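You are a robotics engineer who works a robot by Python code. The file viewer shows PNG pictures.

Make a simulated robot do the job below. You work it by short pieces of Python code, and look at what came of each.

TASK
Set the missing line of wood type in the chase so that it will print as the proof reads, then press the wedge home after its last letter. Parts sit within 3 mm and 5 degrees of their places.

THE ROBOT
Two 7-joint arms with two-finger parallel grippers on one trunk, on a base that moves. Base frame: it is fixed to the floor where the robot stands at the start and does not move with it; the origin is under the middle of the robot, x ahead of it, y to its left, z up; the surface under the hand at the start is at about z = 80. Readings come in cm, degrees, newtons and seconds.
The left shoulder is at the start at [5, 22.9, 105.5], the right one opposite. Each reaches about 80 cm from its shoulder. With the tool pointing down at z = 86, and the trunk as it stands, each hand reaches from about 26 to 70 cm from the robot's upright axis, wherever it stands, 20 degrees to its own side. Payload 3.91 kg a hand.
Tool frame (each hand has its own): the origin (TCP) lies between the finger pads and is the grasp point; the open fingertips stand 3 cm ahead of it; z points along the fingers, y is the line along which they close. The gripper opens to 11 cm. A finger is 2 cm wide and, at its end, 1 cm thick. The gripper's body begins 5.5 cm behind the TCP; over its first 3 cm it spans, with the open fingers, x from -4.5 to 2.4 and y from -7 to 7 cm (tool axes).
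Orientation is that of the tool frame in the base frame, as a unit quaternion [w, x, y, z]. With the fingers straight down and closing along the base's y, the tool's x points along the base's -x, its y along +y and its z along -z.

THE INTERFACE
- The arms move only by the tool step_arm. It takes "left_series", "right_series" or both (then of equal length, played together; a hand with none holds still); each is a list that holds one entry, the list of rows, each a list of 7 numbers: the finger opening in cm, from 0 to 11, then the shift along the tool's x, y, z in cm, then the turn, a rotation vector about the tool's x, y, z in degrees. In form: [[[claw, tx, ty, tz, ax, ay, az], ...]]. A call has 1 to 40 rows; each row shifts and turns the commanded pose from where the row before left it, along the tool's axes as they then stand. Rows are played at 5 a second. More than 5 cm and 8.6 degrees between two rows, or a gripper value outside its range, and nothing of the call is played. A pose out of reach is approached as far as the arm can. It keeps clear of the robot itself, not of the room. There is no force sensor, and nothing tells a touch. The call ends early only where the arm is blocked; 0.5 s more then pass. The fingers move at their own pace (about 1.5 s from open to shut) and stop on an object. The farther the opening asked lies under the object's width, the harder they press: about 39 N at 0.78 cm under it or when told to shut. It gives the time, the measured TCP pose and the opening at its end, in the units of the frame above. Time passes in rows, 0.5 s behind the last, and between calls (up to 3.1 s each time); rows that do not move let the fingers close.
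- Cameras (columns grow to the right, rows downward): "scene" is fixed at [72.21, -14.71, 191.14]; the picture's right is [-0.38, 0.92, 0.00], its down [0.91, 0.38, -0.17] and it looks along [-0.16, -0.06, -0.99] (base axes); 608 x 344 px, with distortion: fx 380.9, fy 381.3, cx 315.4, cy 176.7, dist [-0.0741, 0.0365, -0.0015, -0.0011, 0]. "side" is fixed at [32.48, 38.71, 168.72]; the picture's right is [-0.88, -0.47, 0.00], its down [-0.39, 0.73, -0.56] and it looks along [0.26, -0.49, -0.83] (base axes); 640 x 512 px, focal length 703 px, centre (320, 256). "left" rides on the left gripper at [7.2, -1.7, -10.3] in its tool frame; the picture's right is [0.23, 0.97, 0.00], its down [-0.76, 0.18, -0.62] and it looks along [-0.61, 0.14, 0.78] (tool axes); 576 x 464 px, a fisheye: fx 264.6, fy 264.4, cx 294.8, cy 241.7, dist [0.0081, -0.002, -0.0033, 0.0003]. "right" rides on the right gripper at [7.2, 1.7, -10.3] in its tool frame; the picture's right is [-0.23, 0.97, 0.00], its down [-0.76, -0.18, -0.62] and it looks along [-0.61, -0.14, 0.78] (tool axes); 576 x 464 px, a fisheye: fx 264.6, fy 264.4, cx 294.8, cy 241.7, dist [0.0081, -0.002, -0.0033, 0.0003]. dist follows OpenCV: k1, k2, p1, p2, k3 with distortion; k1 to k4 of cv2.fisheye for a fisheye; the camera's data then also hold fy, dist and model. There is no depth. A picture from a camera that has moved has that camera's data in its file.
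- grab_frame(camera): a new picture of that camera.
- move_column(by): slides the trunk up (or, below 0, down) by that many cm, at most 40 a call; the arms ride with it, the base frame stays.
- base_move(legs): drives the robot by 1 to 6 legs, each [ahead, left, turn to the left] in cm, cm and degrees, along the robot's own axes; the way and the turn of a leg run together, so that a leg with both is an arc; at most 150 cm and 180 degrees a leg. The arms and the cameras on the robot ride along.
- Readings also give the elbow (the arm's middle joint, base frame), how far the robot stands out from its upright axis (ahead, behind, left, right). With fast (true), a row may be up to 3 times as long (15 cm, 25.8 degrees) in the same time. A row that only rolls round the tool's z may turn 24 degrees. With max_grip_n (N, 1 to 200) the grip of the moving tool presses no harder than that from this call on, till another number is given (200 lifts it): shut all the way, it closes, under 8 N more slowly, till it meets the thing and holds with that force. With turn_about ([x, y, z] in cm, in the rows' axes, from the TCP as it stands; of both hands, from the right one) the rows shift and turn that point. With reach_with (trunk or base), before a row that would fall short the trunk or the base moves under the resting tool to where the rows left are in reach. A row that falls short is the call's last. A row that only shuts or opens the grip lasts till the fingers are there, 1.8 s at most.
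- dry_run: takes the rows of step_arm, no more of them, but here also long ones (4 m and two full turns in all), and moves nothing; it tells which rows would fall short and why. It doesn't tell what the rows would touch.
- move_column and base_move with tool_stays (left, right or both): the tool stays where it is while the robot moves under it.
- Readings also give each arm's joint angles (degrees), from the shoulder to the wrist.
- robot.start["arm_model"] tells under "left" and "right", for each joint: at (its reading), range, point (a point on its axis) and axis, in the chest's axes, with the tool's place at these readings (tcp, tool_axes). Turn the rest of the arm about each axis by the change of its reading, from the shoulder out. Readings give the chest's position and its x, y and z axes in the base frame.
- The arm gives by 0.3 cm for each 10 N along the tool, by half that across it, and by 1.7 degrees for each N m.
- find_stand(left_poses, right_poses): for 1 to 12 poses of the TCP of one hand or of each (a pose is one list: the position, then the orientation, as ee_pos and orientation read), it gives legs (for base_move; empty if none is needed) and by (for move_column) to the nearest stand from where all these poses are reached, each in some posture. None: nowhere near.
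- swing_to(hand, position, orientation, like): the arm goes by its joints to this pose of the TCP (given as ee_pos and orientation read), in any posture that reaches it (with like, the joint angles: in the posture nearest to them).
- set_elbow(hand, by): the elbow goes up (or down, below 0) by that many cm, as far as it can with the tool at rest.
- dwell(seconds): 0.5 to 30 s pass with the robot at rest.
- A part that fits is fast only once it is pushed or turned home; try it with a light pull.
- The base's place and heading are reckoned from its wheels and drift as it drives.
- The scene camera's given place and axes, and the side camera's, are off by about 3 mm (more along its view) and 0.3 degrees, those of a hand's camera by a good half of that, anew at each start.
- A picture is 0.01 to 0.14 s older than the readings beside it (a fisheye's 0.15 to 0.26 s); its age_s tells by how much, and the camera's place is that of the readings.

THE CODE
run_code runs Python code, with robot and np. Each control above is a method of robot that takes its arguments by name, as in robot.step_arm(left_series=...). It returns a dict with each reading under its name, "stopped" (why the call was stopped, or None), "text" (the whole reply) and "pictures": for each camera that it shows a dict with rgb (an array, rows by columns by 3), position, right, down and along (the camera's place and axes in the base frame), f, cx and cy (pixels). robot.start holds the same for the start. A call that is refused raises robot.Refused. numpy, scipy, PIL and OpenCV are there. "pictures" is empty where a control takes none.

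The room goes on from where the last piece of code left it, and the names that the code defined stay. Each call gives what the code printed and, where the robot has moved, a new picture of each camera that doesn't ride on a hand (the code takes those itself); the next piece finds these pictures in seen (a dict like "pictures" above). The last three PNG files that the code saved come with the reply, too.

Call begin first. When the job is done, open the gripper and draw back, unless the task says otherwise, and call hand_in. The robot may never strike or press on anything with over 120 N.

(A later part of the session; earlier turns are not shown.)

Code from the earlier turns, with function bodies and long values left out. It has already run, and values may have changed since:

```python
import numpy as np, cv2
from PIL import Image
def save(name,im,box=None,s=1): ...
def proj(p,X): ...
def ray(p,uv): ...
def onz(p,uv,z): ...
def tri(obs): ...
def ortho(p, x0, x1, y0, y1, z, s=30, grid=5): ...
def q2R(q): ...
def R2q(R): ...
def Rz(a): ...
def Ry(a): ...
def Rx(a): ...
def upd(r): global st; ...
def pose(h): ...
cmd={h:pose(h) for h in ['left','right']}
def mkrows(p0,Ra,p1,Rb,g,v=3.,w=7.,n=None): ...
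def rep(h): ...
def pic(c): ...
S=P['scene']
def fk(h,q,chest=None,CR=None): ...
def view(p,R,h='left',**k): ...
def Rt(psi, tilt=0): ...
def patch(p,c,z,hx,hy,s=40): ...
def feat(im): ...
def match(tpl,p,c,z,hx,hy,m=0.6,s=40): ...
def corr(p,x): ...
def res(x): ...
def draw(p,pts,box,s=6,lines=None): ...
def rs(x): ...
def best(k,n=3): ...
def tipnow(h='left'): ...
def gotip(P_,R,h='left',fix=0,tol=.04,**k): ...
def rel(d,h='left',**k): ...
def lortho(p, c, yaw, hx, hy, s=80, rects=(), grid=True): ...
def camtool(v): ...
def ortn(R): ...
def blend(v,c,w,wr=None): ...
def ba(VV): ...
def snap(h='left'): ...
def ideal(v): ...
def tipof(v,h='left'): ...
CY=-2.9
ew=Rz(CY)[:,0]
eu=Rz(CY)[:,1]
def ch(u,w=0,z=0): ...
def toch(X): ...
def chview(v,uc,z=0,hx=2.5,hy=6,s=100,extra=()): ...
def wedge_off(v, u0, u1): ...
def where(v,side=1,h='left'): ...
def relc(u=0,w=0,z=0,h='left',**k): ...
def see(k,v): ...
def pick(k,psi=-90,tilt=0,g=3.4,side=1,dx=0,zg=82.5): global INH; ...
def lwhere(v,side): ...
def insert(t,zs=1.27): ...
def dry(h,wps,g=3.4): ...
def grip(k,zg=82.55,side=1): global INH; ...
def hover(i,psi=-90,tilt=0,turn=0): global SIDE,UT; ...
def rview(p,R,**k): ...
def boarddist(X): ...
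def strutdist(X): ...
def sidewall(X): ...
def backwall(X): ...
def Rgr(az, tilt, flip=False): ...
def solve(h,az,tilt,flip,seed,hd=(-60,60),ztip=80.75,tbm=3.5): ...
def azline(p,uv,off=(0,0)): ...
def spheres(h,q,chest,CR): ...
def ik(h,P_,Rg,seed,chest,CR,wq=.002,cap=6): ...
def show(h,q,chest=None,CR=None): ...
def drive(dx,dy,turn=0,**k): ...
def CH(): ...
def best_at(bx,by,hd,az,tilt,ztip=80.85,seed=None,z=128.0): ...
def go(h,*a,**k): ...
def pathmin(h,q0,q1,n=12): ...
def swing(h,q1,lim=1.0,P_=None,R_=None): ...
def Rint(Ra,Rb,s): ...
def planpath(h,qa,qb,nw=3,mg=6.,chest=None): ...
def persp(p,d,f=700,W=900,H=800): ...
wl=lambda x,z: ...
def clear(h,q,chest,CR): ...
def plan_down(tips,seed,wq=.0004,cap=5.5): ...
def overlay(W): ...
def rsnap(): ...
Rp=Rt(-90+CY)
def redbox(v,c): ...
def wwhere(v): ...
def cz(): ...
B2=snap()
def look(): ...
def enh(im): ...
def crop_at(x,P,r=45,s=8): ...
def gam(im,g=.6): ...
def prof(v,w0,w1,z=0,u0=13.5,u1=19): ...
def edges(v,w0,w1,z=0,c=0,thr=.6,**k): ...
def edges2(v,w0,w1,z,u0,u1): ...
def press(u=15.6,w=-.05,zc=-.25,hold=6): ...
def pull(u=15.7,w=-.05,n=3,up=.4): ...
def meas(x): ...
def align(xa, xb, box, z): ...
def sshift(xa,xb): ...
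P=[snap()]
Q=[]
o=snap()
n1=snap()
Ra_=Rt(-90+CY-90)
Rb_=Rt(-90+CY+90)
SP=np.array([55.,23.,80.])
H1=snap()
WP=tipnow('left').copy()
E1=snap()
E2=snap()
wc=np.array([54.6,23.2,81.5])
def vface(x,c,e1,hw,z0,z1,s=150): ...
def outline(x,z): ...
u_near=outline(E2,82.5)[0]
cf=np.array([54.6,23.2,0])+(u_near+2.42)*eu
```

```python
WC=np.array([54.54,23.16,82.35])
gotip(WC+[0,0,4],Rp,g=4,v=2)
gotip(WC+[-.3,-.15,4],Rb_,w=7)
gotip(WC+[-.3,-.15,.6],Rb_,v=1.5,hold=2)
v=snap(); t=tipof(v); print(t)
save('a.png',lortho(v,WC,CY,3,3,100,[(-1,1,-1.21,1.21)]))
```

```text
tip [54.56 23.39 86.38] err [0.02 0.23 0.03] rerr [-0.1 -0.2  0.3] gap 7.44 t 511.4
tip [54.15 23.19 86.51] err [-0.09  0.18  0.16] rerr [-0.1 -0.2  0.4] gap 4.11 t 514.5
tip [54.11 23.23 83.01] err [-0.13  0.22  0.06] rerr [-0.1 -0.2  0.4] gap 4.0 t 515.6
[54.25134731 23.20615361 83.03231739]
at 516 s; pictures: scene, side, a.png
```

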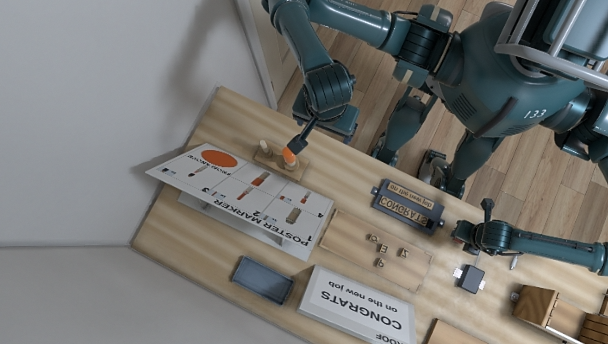

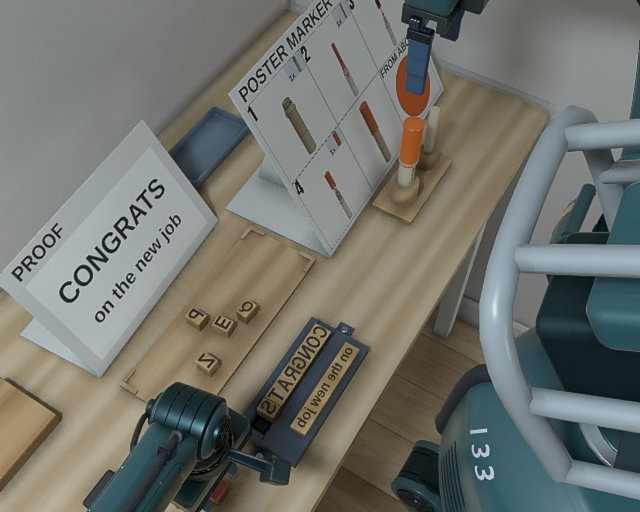

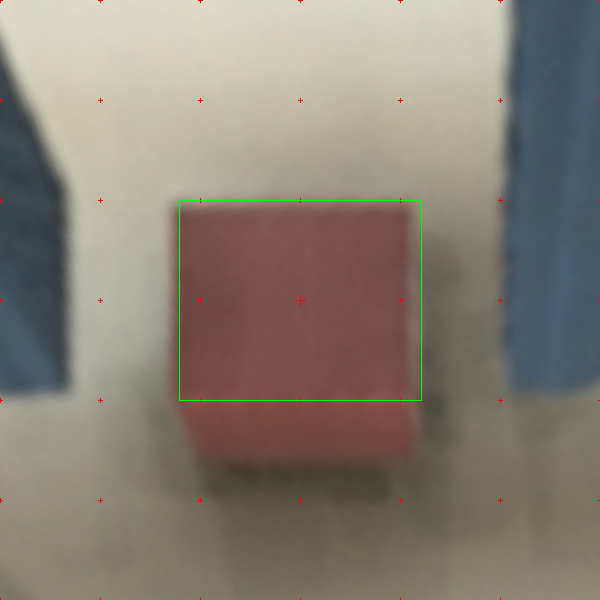

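```python
rel([0,0,-1.35],'left',v=1,hold=1)
go('left',g=1.7,hold=7,max_grip_n=15)
G0=snap(); tg=tipof(G0); print(tg)
rel([0,0,1],'left',v=1); rel([0,0,6],'left',v=2.5)
go('left',R=Rp,w=7)
gotip(ch(16.45,-.1,6),Rp,v=2.5)
gotip(ch(16.45,-.1,3),Rp,v=1.5,hold=1)
gotip(ch(16.15,-.1,1.6),Rp,v=1,hold=2)
v=snap(); print(toch(tipof(v)),wwhere(v))
for w in [(1.6,2.4),(.3,1.0),(-1,-.3),(-2.4,-1.6)]: print('  ',w,[(float(a),b) for a,b in edges(v,*w,thr=.5,u0=11)])
save('b.png',gam(chview(v,15,0,3.5,5,80),.7))
```

```text
tip [54.31 23.2  81.79] gap 4.0 t 516.4
left t 518.9 pos [54.33 23.15 84.35] err [0.07 0.19 0.2 ] rerr [-0.2 -0.2  0. ] gap 2.39 stop None
[54.32201722 23.13141304 81.77046178]
tip [54.15 23.21 82.71] gap 2.39 t 519.6
tip [54.29 23.17 88.77] gap 2.39 t 520.6
left t 523.7 pos [54.21 23.15 91.27] err [-0.05  0.19  0.12] rerr [-0.1 -0.2 -0.2] gap 2.39 stop None
tip [53.83 14.66 88.3 ] err [-0.06  0.31  0.3 ] rerr [-0.2 -0.3  0.1] gap 2.39 t 524.9
tip [53.91 14.65 85.08] err [0.02 0.3  0.08] rerr [-0.2 -0.3  0.1] gap 2.39 t 525.8
tip [54.01 14.2  83.83] err [0.14 0.16 0.23] rerr [-0.3 -0.3  0.1] gap 2.39 t 526.7
[16.31 -0.02  1.69] (array([15.91, -0.03,  2.59]), np.float64(0.009999999999990017))
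   (1.6, 2.4) [(16.47, -0.7), (18.47, 3.1), (18.75, 0.7)]
   (0.3, 1.0) [(11.72, -1.5), (12.06, -1.4), (12.54, 1.1), (12.81, -0.6), (13.38, 1.6), (15.75, 2.0), (16.62, -3.8), (17.85, 0.8), (18.16, -0.5), (18.48, 2.0), (18.81, 0.8)]
   (-1, -0.3) [(11.74, -1.7), (12.1, -0.7), (13.37, 1.6), (15.76, 1.6), (16.63, -3.9), (17.82, 0.5), (18.14, -0.5), (18.82, 0.7)]
   (-2.4, -1.6) [(16.5, -0.6), (17.85, -0.6), (18.33, -0.5), (18.5, 0.5)]
at 527 s; pictures: scene, side, b.png
```

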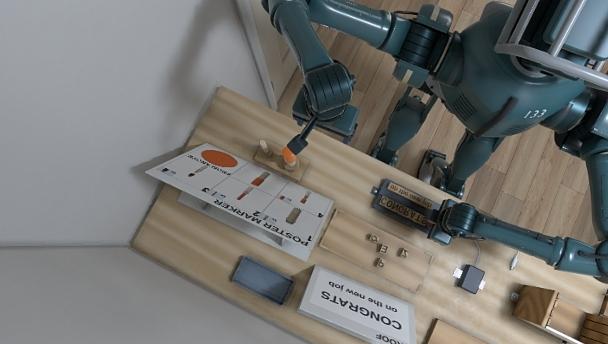

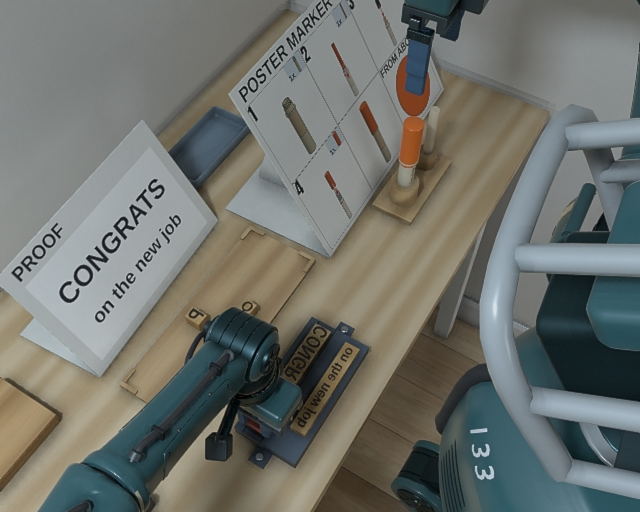

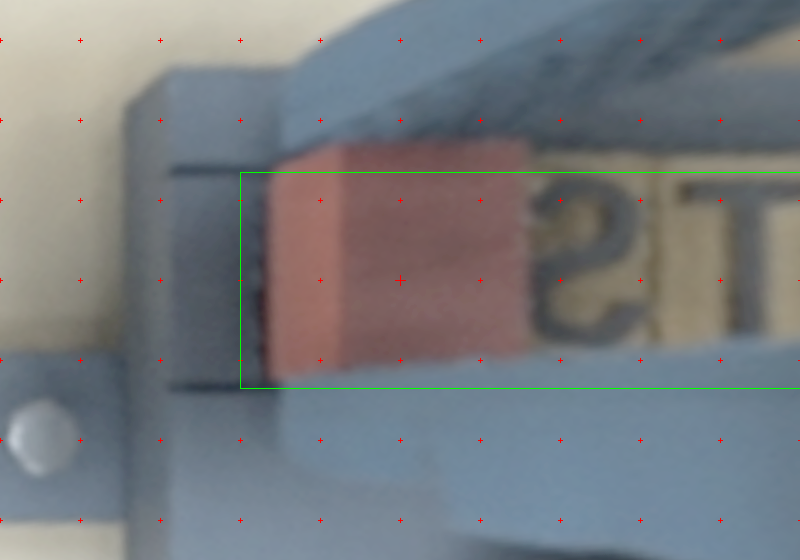

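```python
relc(-.2,0.03,0,v=.8,hold=1)
relc(0,0,-.65,v=.6,hold=2)
v=snap(); print(toch(tipof(v)),cz())
for w in [(.3,1.0),(-1,-.3)]: print('  ',w,[(float(a),b) for a,b in edges(v,*w,thr=.5,u0=11)])
im1=gam(chview(v,15,0,2.5,5,80),.7)
go('left',g=3.3,hold=4)
v2=snap(); print(toch(tipof(v2)),cz())
for w in [(.3,1.0),(-1,-.3)]: print('  ',w,[(float(a),b) for a,b in edges(v2,*w,thr=.5,u0=11)])
save('b.png',np.vstack([im1,gam(chview(v2,15,0,2.5,5,80),.7)]))
```

```text
tip [53.97 14.06 83.81] gap 2.39 t 527.2
tip [54.04 13.95 82.98] gap 2.39 t 528.1
[16.09  0.02  1.  ] 0.95
   (0.3, 1.0) [(11.62, -1.8), (11.8, 0.9), (11.99, -1.0), (12.19, -0.6), (12.43, 0.8), (13.64, 1.0), (15.87, 1.1), (16.72, -1.9), (17.79, 0.8), (18.43, 1.7), (18.75, 0.9)]
   (-1, -0.3) [(11.63, -1.1), (12.06, -0.6), (12.96, -0.7), (13.65, 1.1), (15.87, 0.7), (16.72, -1.5), (17.81, 0.6), (18.74, 0.6)]
left t 529.5 pos [53.97 13.94 85.53] err [0.12 0.11 0.03] rerr [-0.2 -0.3  0.1] gap 3.26 stop None
[1.608e+01 1.000e-02 1.000e+00] 0.95
   (0.3, 1.0) [(11.62, -1.2), (11.92, -1.2), (12.41, 0.9), (13.43, 0.9), (13.71, -2.6), (13.91, 1.9), (16.1, -0.7), (16.46, -0.9), (16.68, -0.7), (17.79, 0.6), (18.44, 1.6), (18.76, 0.9)]
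   (-1, -0.3) [(11.63, -1.6), (11.8, 0.5), (12.01, -0.6), (13.44, 1.0), (13.72, -2.2), (13.92, 1.8), (16.12, -0.8), (16.4, -0.9), (16.72, -0.7), (18.76, 0.5)]
at 530 s; pictures: scene, side, b.png
```

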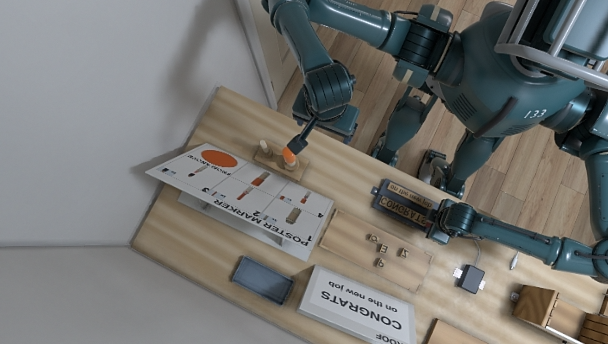

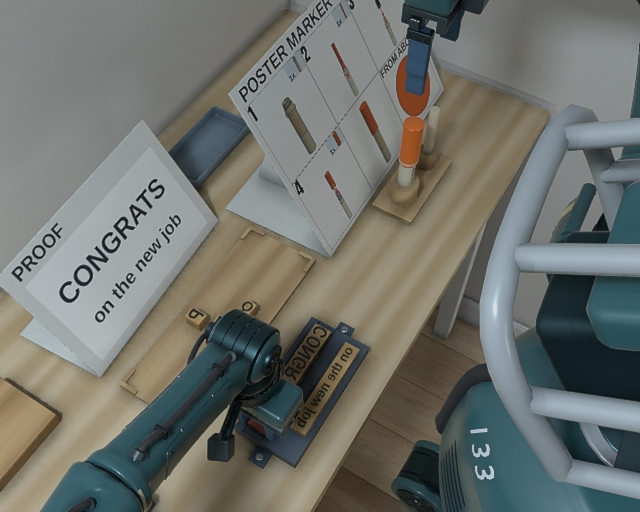

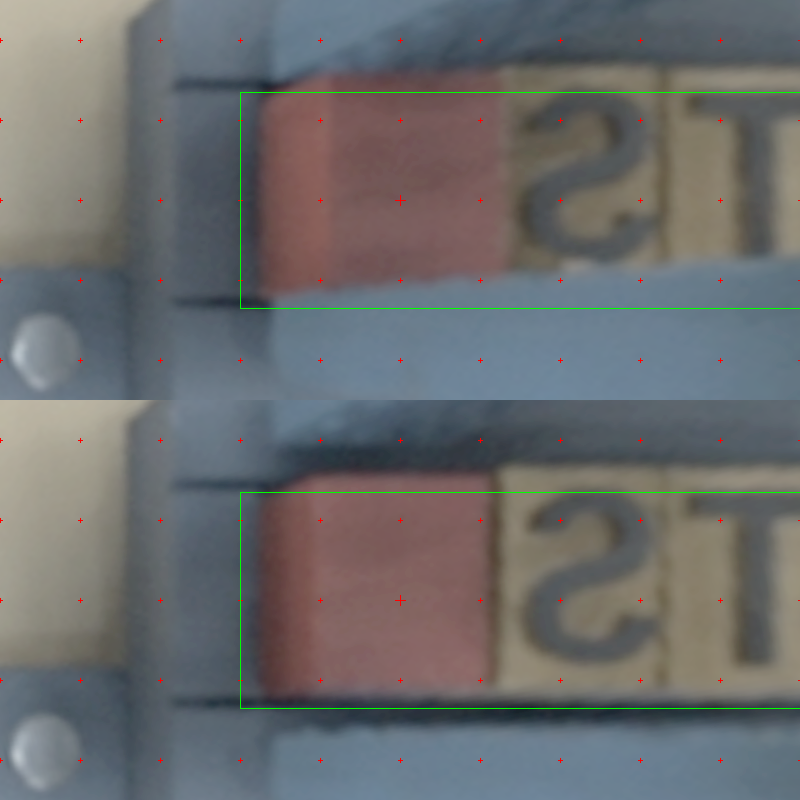

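```python
q=press(u=15.65,w=-.05)
a,b=pull(u=15.9,n=1,up=.45)
save('b.png',np.vstack([gam(chview(x,15,0,2.2,5,80),.7) for x in (q,a,b)]))
```

```text
tip [54.04 13.9  84.65] gap 3.26 t 530.4
tip [54.18 13.64 83.73] err [0.28 0.1  0.03] rerr [-0.2 -0.3  0.1] gap 0.0 t 533.1
1.3 [15.96  0.05  1.41] None
0.9 [15.94  0.04  1.19] None
0.5 [15.93  0.04  1.19] None
0.1 [15.93  0.04  1.18] None
-0.25 [15.93  0.04  1.18] None
[15.92  0.05  1.18]
tip [54.12 13.64 84.76] gap 0.0 t 538.1
tip [54.14 14.06 84.19] err [0.23 0.26 0.19] rerr [-0.1 -0.2  0.1] gap 3.33 t 539.8
tip [53.96 14.1  82.59] err [0.04 0.31 0.14] rerr [-0.2 -0.2  0.1] gap 3.33 t 540.6
[16.18  0.06  0.53] 2.43
tip [53.98 14.07 83.07] gap 2.42 t 544.9
[1.612e+01 1.000e-02 1.040e+00] 2.42
   [(11.63, -0.9), (11.99, -0.7), (13.47, 0.7), (13.7, -1.6), (13.92, 1.3), (16.05, -0.6), (16.42, -0.6), (16.74, -0.8), (17.84, 0.5), (18.78, 0.7)]
   [(11.55, -0.8), (11.86, -0.7), (12.25, 0.6), (13.37, 0.6), (13.46, 0.6), (16.35, -0.7), (16.59, -1.5), (17.73, 0.6), (18.07, -0.6), (18.4, 0.6), (18.71, 0.7)]
at 545 s; pictures: scene, side, b.png
```

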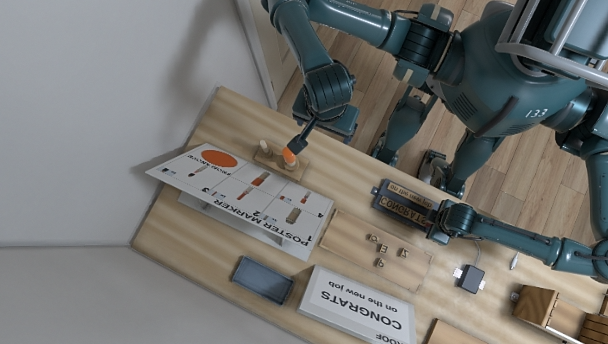

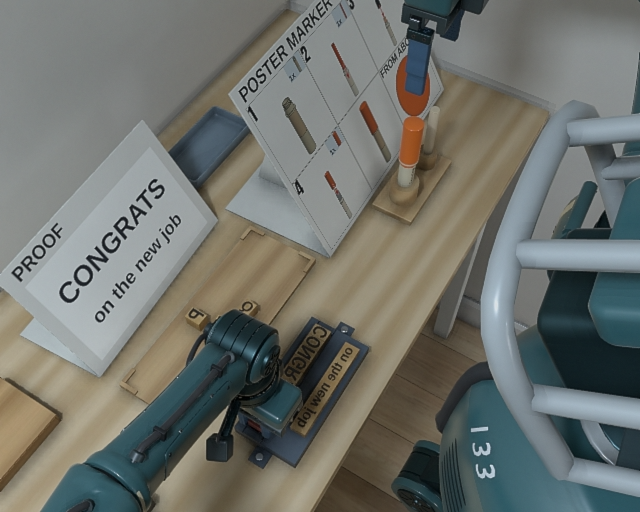

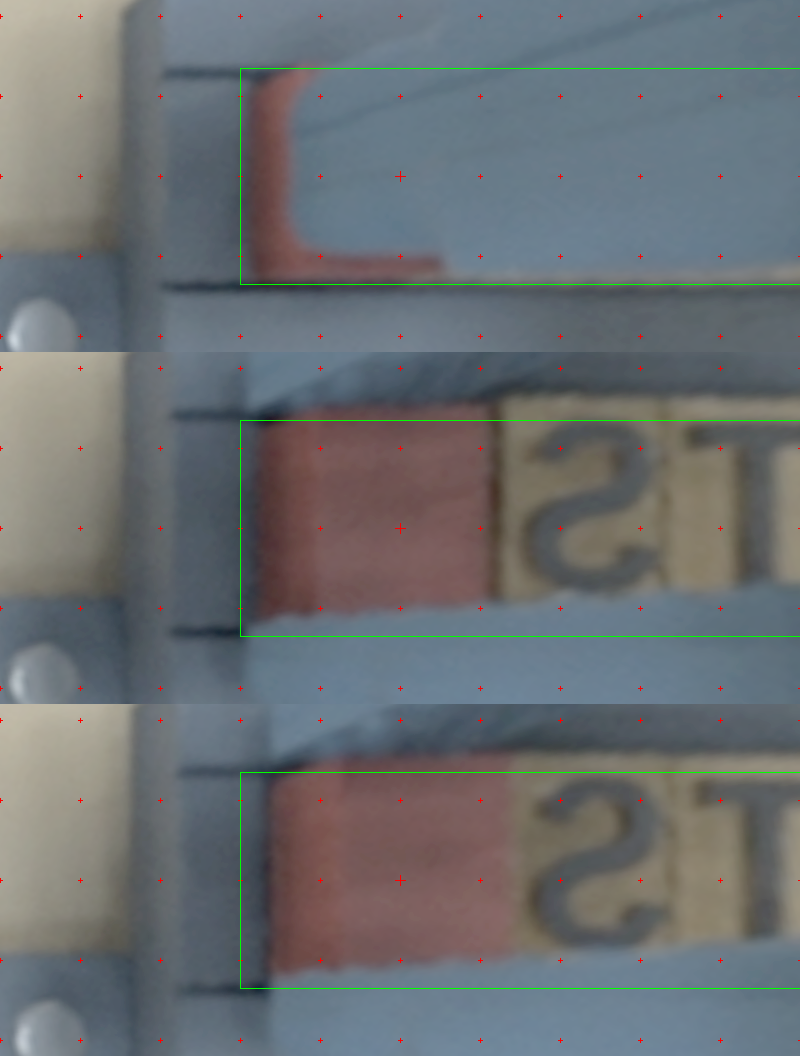

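```python
relc(0,0,-.4,v=.3,hold=2)
go('left',g=3.3,hold=4,quiet=True,max_grip_n=15)
relc(0,0,3.2,v=1.5)
ks=['L1','L2','R1','g_','c1','c2','c3','ref','vg','va','vb','vc','pv']
for k in ks:
    x=globals()[k]; print(k,np.round(toch(x['position']),1),np.round(x['along'],2), x.get('gap'))
ims=[]
for k in ['L1','L2','c1','c2','c3','ref']:
    im=gam(lortho(globals()[k],ch(8.5,0,0),CY,2.2,11,55,grid=False),.8).copy(); cv2.putText(im,k,(5,20),0,.7,(255,0,0),2); ims.append(im)
Image.fromarray(np.vstack(ims)).save('a.png')
```

```text
tip [54.04 14.14 82.78] gap 2.42 t 545.8
tip [53.76 14.11 85.92] gap 3.3 t 548.3
L1 [ 8.4 -2.9 25.2] [ 0.6   0.14 -0.78] None
L2 [ 24.7 -13.4  49.2] [ 0.88  0.14 -0.45] None
R1 [-19.9   6.4  43. ] [ 0.98 -0.14  0.13] None
g_ [ 0.5 15.5 19.4] [-0.14  0.61 -0.78] None
c1 [ 7.2  4.3 19.5] [-0.14  0.61 -0.78] None
c2 [ 6.2 -2.8 19.4] [ 0.61  0.14 -0.78] None
c3 [11.3 -1.4 18.3] [ 0.14 -0.61 -0.78] None
ref [ 7.  11.9 19.4] [ 0.14 -0.61 -0.78] None
vg [10.4 14.3 13.4] [ 0.14 -0.61 -0.78] 2.39
va [ 3.3 -0.4 18.2] [ 0.11 -0.61 -0.78] 3.23
vb [ 5.6 -2.3 17.9] [ 0.53 -0.33 -0.78] 3.23
vc [ 0.   3.2 19. ] [ 0.61  0.14 -0.78] 3.23
pv [-13.6  -1.3  17.5] [0.12 0.99 0.07] None
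at 548 s; pictures: scene, side, a.png
```

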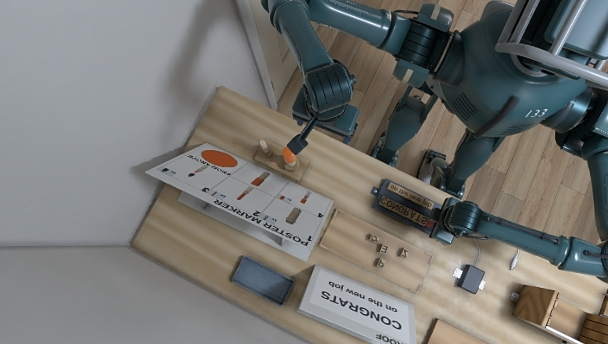

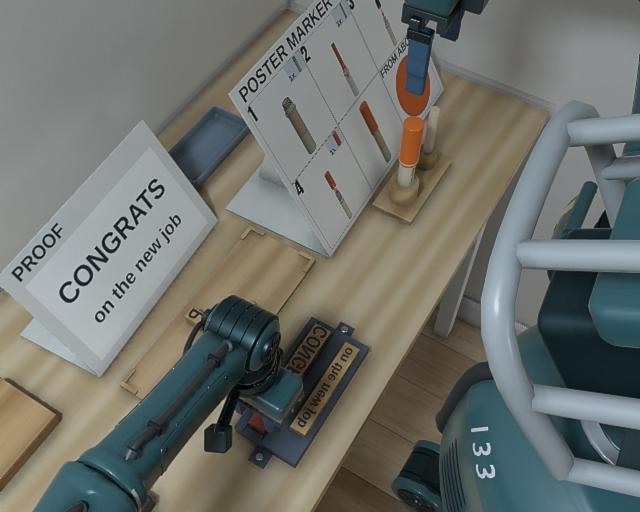

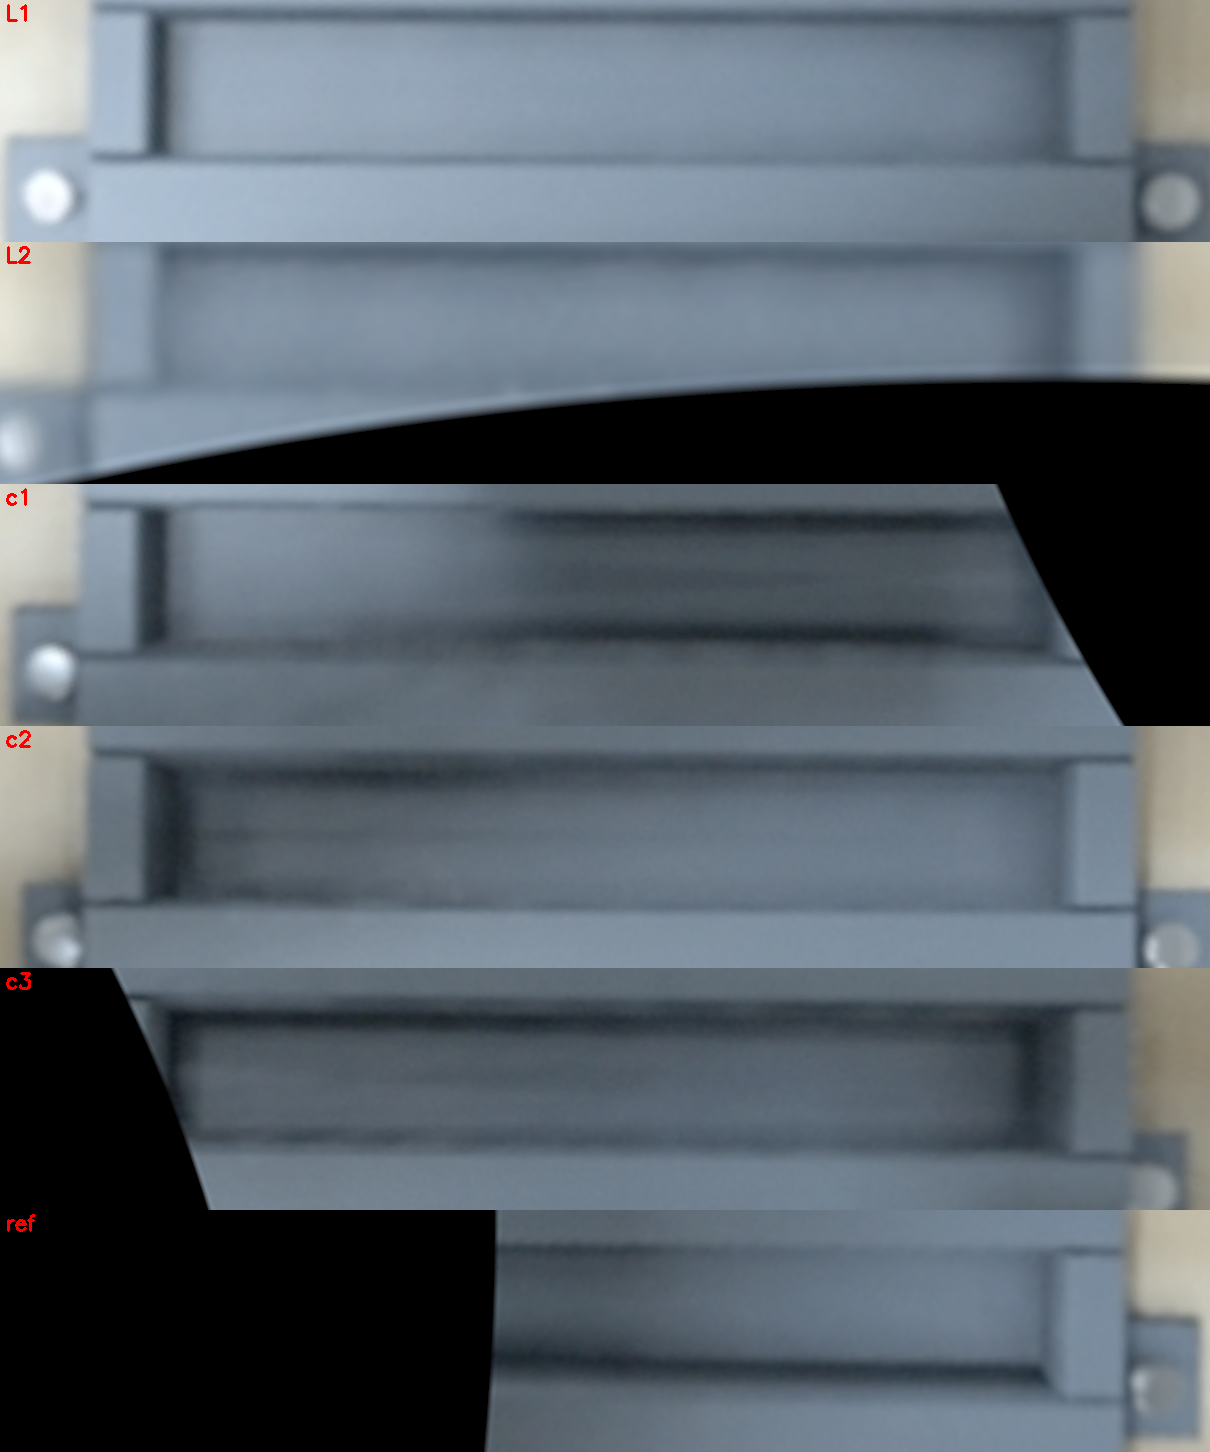

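```python
ims=[]
for nm,x in (('P0',P[0]),('P4',P[4]),('Q0',Q[0]),('Q2',Q[2]),('o',o)):
    im=gam(lortho(x,ch(10.5,0,1.3),CY,2.2,8.5,75,grid=False),.8).copy(); cv2.putText(im,nm,(5,20),0,.7,(255,0,0),2)
    for uu in np.arange(3.6,15,1.8): c_=int((19-uu)*75); cv2.line(im,(c_,0),(c_,40),(0,255,0),1)
    ims.append(im[:260])
Image.fromarray(np.vstack(ims)).save('a.png')
for x in (P[4],Q[0],Q[2]):
    c,_=align(P[0],x,(16.7,19.2,-2.2,3.3),0)
    print([ (round(float(align(P[0],x,(u0-.5,u0+2.3,-.3,1.9),1.35)[0][0]-c[0]),2)) for u0 in (12.7,10.9,9.1,7.3,5.5)])
```

```text
[-0.1, -0.06, -0.06, -0.1, -0.44]
[-0.22, -0.18, -0.18, -0.24, -0.22]
[-0.26, -0.22, -0.2, -0.32, -0.34]
at 548 s; pictures: a.png
```

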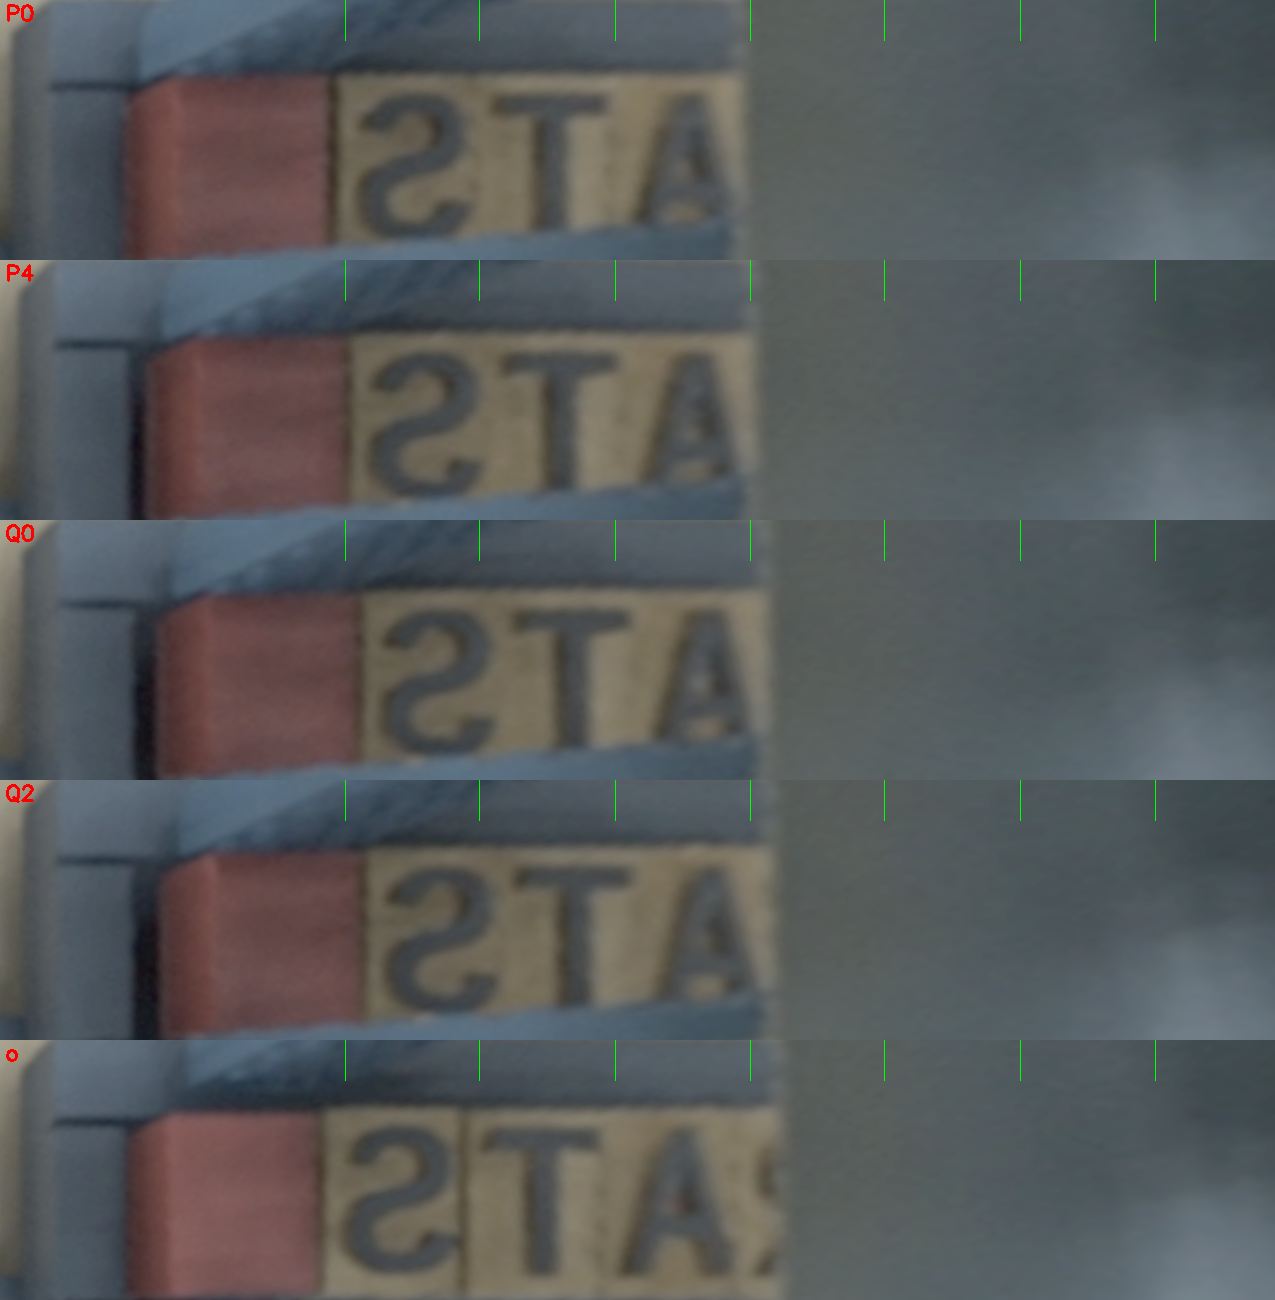

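```python
ks=['L2','R1','W1','W2','W3','W4','W5','W6','W7','W8','W9','W15']
ims=[]
for k in ks:
    im=globals()[k]['rgb'].copy(); im=cv2.resize(im,(576,464)); cv2.putText(im,k,(5,25),0,.8,(255,0,0),2); ims.append(im)
Image.fromarray(np.vstack([np.hstack(ims[0:3]),np.hstack(ims[3:6])])).save('a.png')
Image.fromarray(np.vstack([np.hstack(ims[6:9]),np.hstack(ims[9:12])])).save('b.png')
save('c.png',S['rgb'],None,2.5)
```

```text
at 548 s; pictures: a.png, b.png, c.png
```

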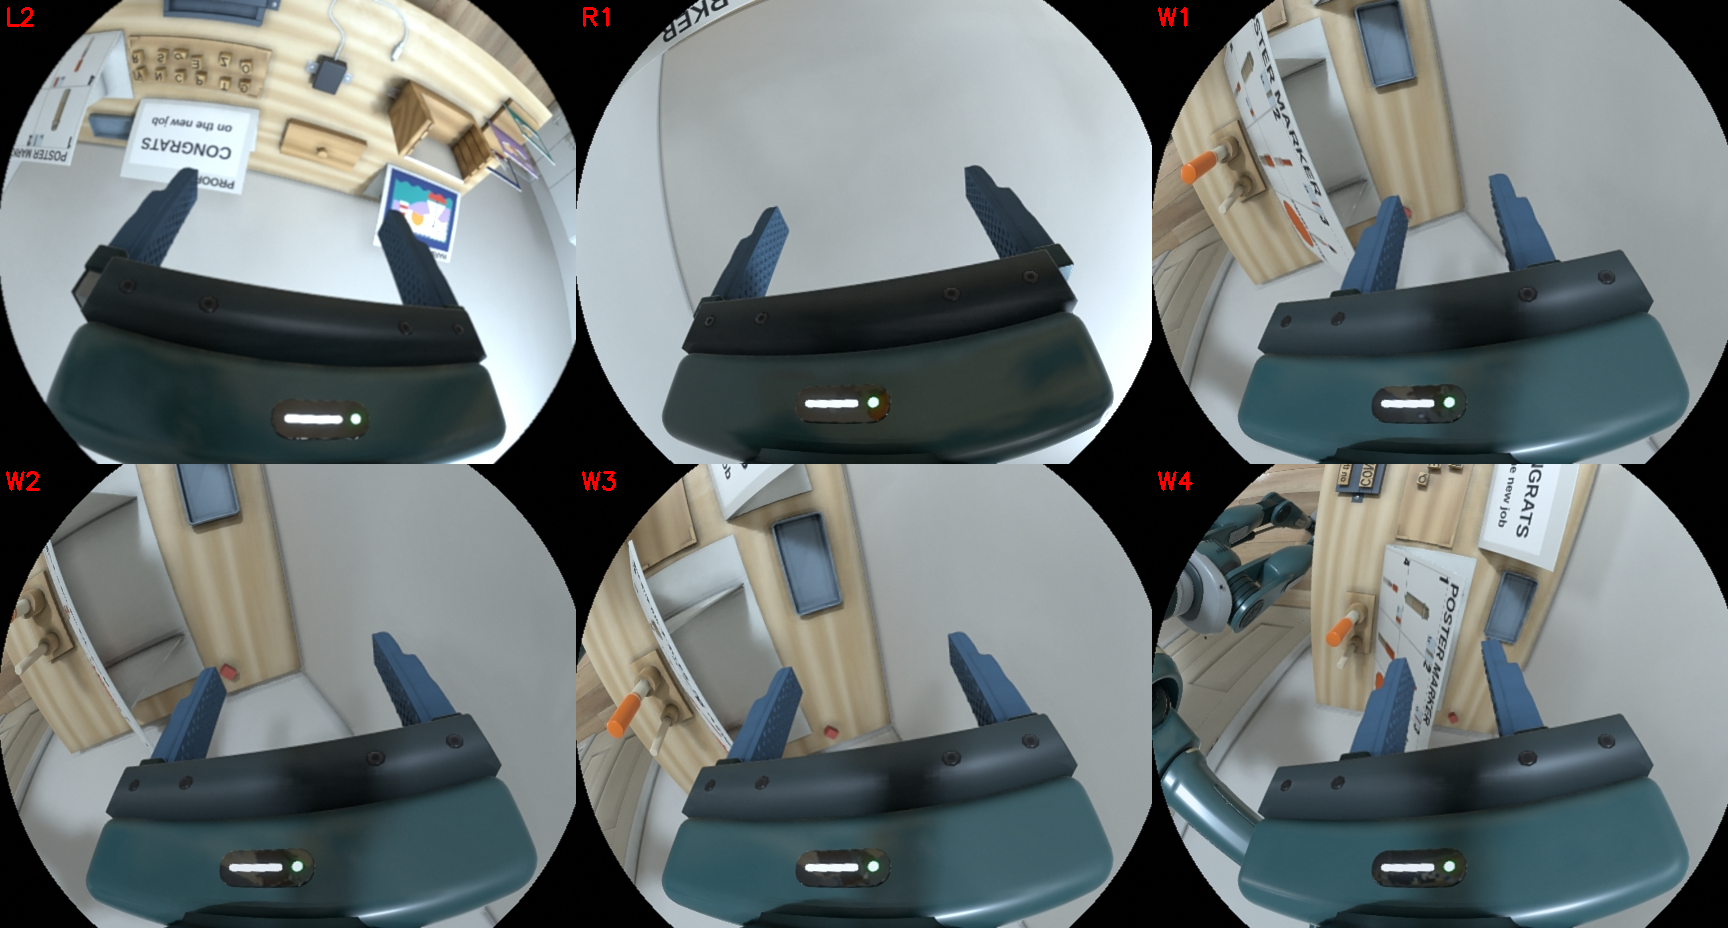

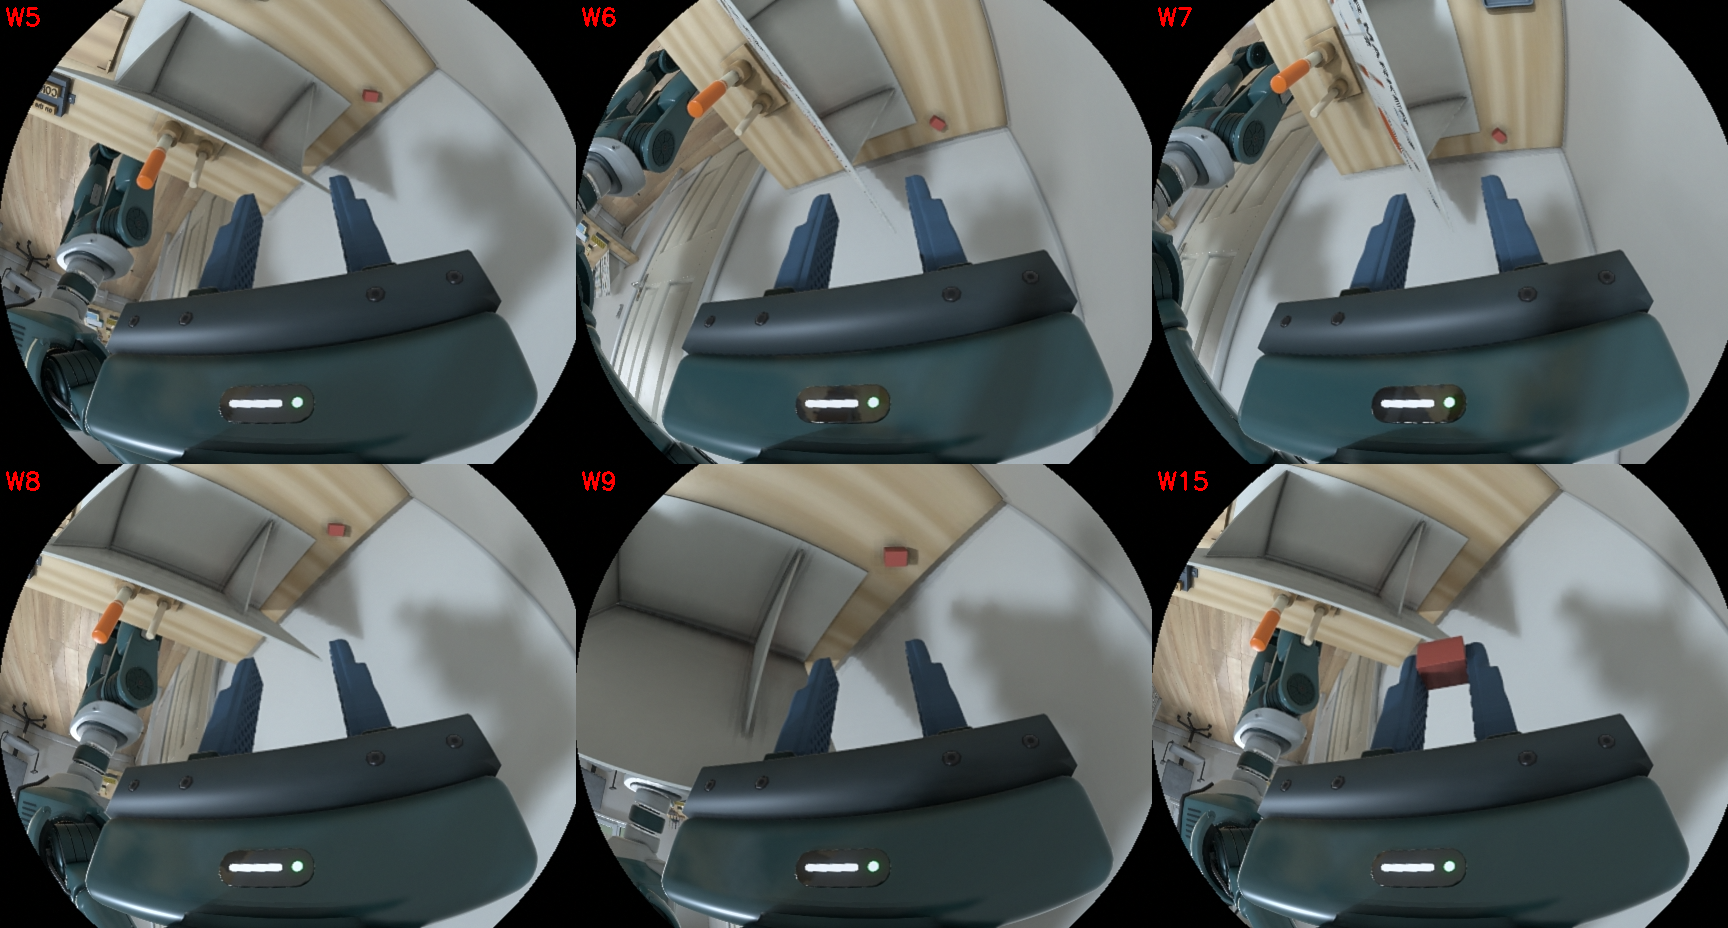

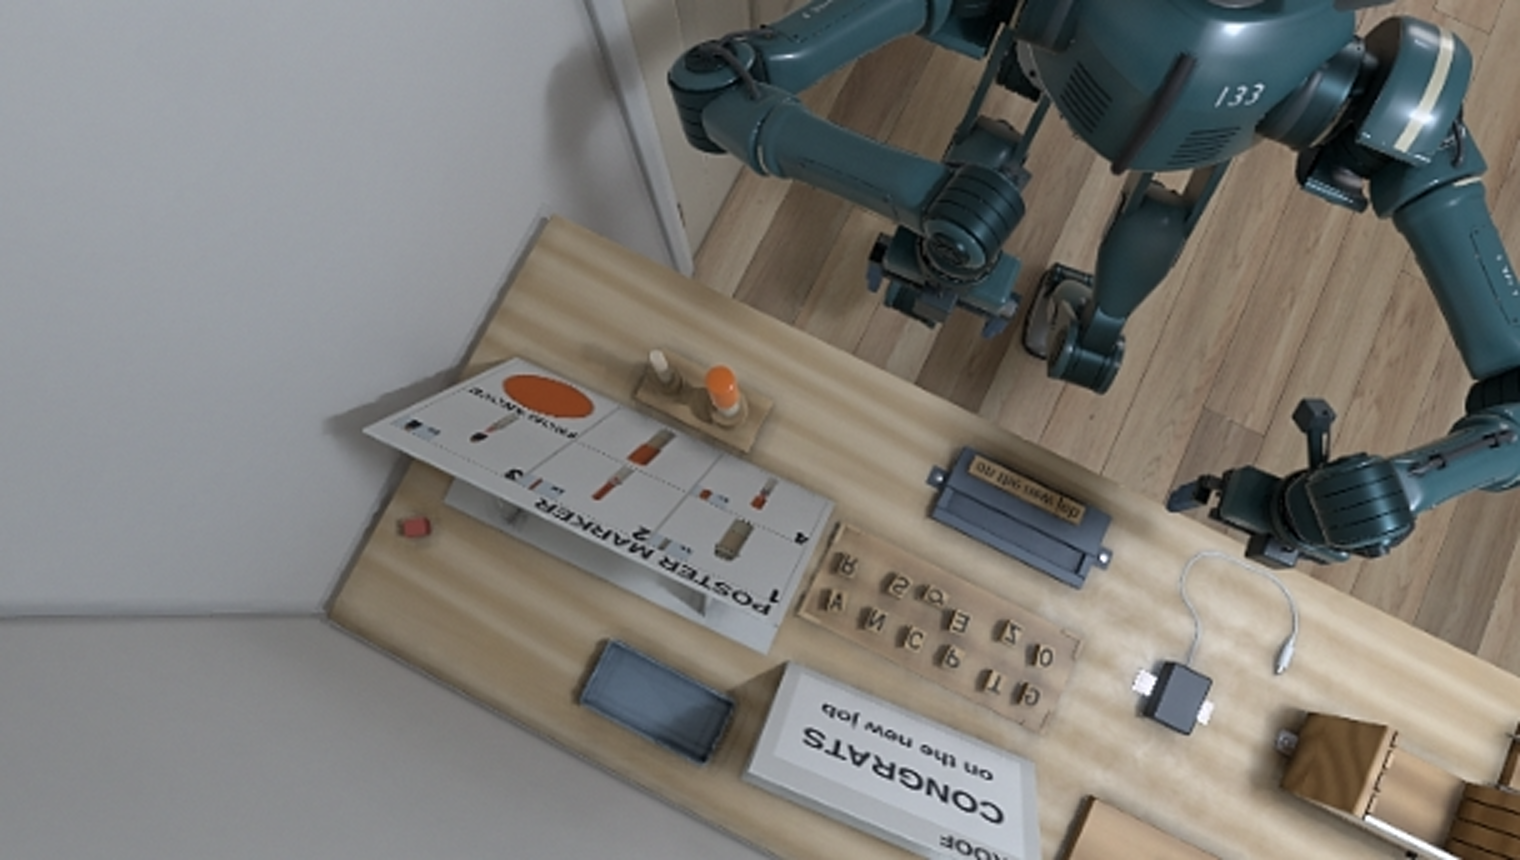

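```python
from scipy.ndimage import gaussian_filter1d as G1
def topmeas(x):
    us,p=prof(x,-.9,.9,1.15,13.8,17.6); red=(p[:,0]-p[:,1]); g=np.gradient(G1(red,4))
    n,f=us[g.argmax()],us[g.argmin()]
    us,p=prof(x,-2.3,-1.6,0,17.4,18.3); o1=us[np.gradient(G1(p[:,2],4)).argmin()]
    us,p=prof(x,1.6,2.3,0,17.4,18.3); o2=us[np.gradient(G1(p[:,0],4)).argmax()]
    us,p=prof(x,1.08,1.18,1.25,10,15.2); r=p[:,0]; d=G1(r,3)-G1(r,25)
    se=[(round(float(us[i]-o1),2),round(float(d[i]))) for i in range(20,len(us)-20) if d[i]==d[i-30 if i>30 else 0:i+31].min() and d[i]<-5]
    return dict(outer=(round(o1,2),round(o2,2)),near=round(n-o1,2),far=round(f-o1,2),len=round(f-n,2),seams=se)
def looktop():
    go('left',g=7,quiet=True)
    gotip(ch(9.3,0,3.6),Rp,v=2.5,hold=3)
    return snap()
n4=looktop()
for k in ('B2','n1','n4'): print(k,topmeas(globals()[k]))
Image.fromarray(np.vstack([gam(lortho(x,ch(14.5,0,1.2),CY,2,4.5,110,grid=False),.9) for x in (B2,n1,n4)])).save('a.png')
```

```text
tip [53.45  7.37 85.97] err [-0.18  0.17  0.37] rerr [-0.2 -0.3  0.1] gap 7.0 t 550.3
B2 {'outer': (np.float64(17.84), np.float64(17.98)), 'near': np.float64(-3.2), 'far': np.float64(-1.16), 'len': np.float64(2.04), 'seams': [(-3.28, -31)]}
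n1 {'outer': (np.float64(17.79), np.float64(17.81)), 'near': np.float64(-3.21), 'far': np.float64(-1.18), 'len': np.float64(2.03), 'seams': [(-6.45, -5), (-5.1, -19), (-4.06, -9), (-3.17, -12)]}
n4 {'outer': (np.float64(17.83), np.float64(17.85)), 'near': np.float64(-3.23), 'far': np.float64(-1.21), 'len': np.float64(2.02), 'seams': [(-6.95, -10), (-5.13, -16), (-3.24, -21)]}
at 550 s; pictures: scene, side, a.png
```

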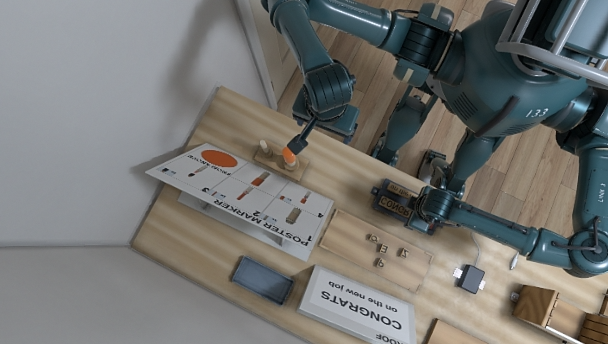

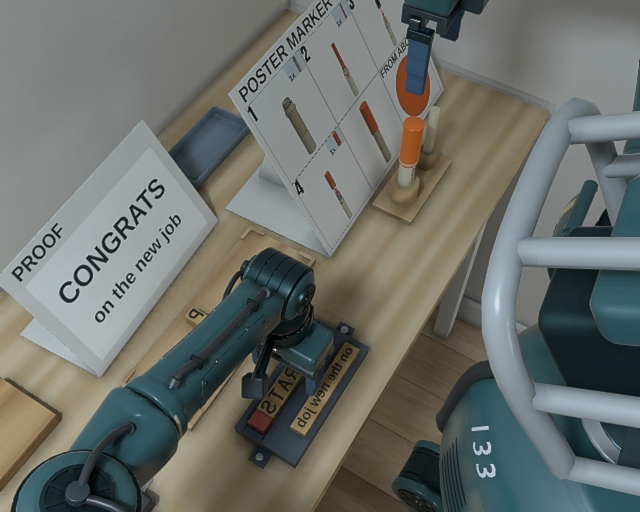

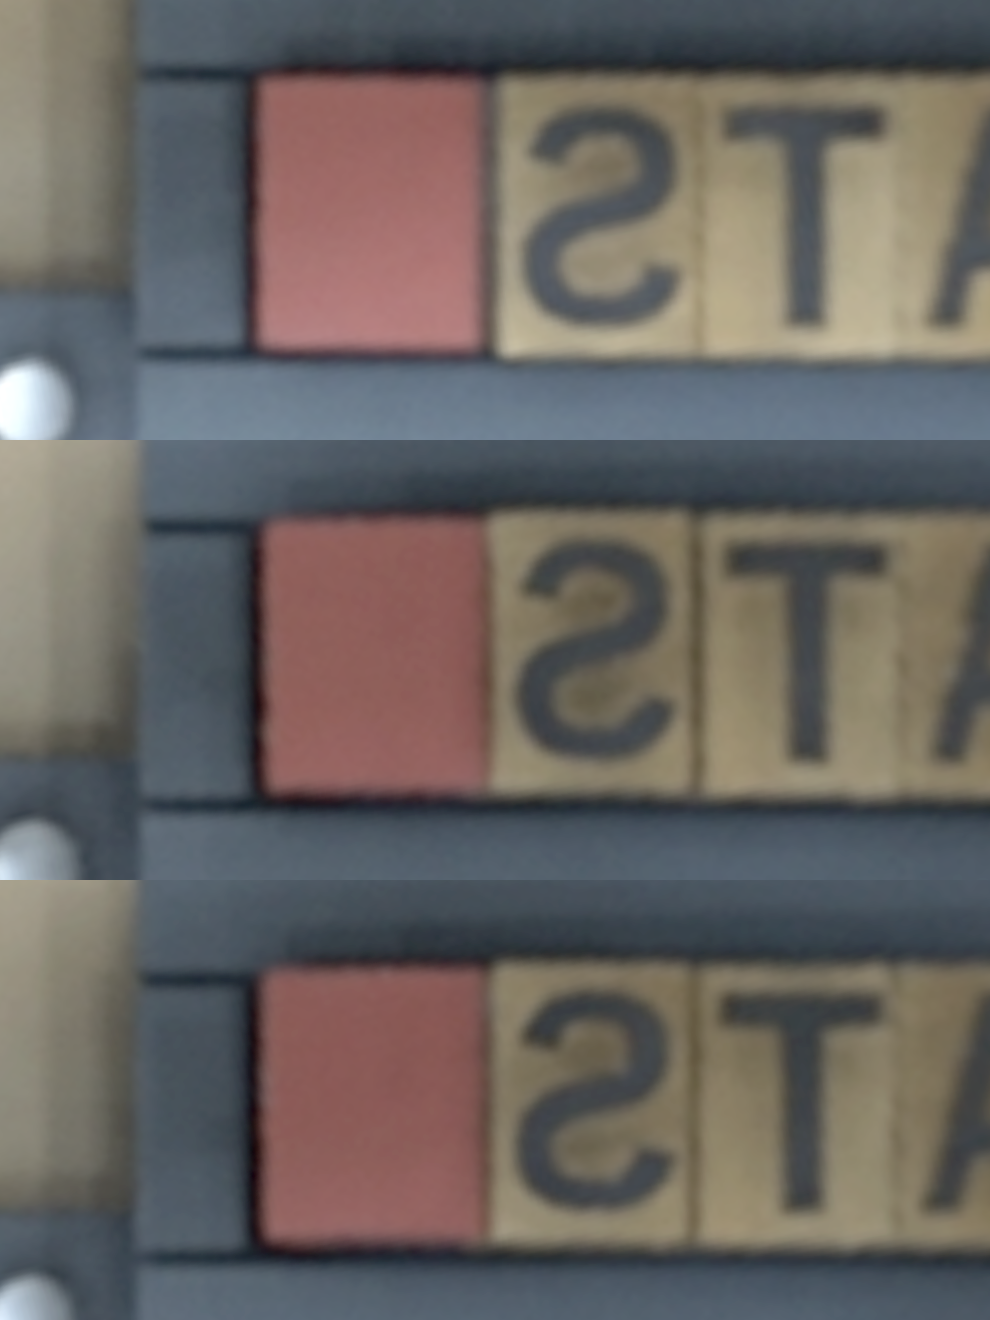

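```python
go('left',g=0,hold=2,max_grip_n=20,quiet=True)
gotip(ch(15.65,-.05,3.4),Rp,v=2,hold=4)
gotip(ch(15.65,-.05,1.6),Rp,v=1,hold=1)
relc(0,0,-.6,v=.6,hold=1)
relc(-.25,0,0,v=.3,hold=1)
for i in range(3):
    r=go('left',cmd['left'][0]+[0,0,-.42],v=.8,hold=1,quiet=True)
    print(round(cz(),2),np.round(toch(tipnow('left')),2),r['stopped'])
    if r['stopped']: break
go('left',hold=8,quiet=True); q=snap()
relc(0,0,.8-cz(),v=.8)
relc(0,0,.8,v=.4)
relc(0,0,2,v=1.5)
n5=looktop(); print(topmeas(n5))
Image.fromarray(np.vstack([gam(lortho(x,ch(14.5,0,1.2),CY,2,4.5,110,grid=False),.9) for x in (q,n4,n5)])).save('a.png')
```

```text
tip [53.78 13.87 85.41] err [-0.12  0.33  0.01] rerr [-0.2 -0.3  0.1] gap 0.0 t 555.4
tip [53.98 13.8  83.63] err [0.08 0.26 0.03] rerr [-0.2 -0.3  0.1] gap 0.0 t 556.2
tip [53.96 13.77 83.28] gap 0.0 t 556.7
tip [53.98 13.62 83.17] gap 0.0 t 557.3
0.58 [15.72  0.03  1.17] None
0.16 [15.73  0.03  1.17] None
-0.26 [15.73  0.03  1.16] None
tip [54.   13.64 83.17] gap 0.0 t 561.2
tip [54.01 13.5  83.8 ] gap 0.0 t 561.9
tip [54.05 13.52 85.78] gap 0.0 t 562.7
tip [53.77  7.41 85.85] err [0.14 0.2  0.25] rerr [-0.1 -0.4 -0. ] gap 6.98 t 565.4
{'outer': (np.float64(17.8), np.float64(17.89)), 'near': np.float64(-3.18), 'far': np.float64(-1.16), 'len': np.float64(2.02), 'seams': [(-5.11, -10), (-4.16, -6), (-3.22, -27)]}
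at 565 s; pictures: scene, side, a.png
```

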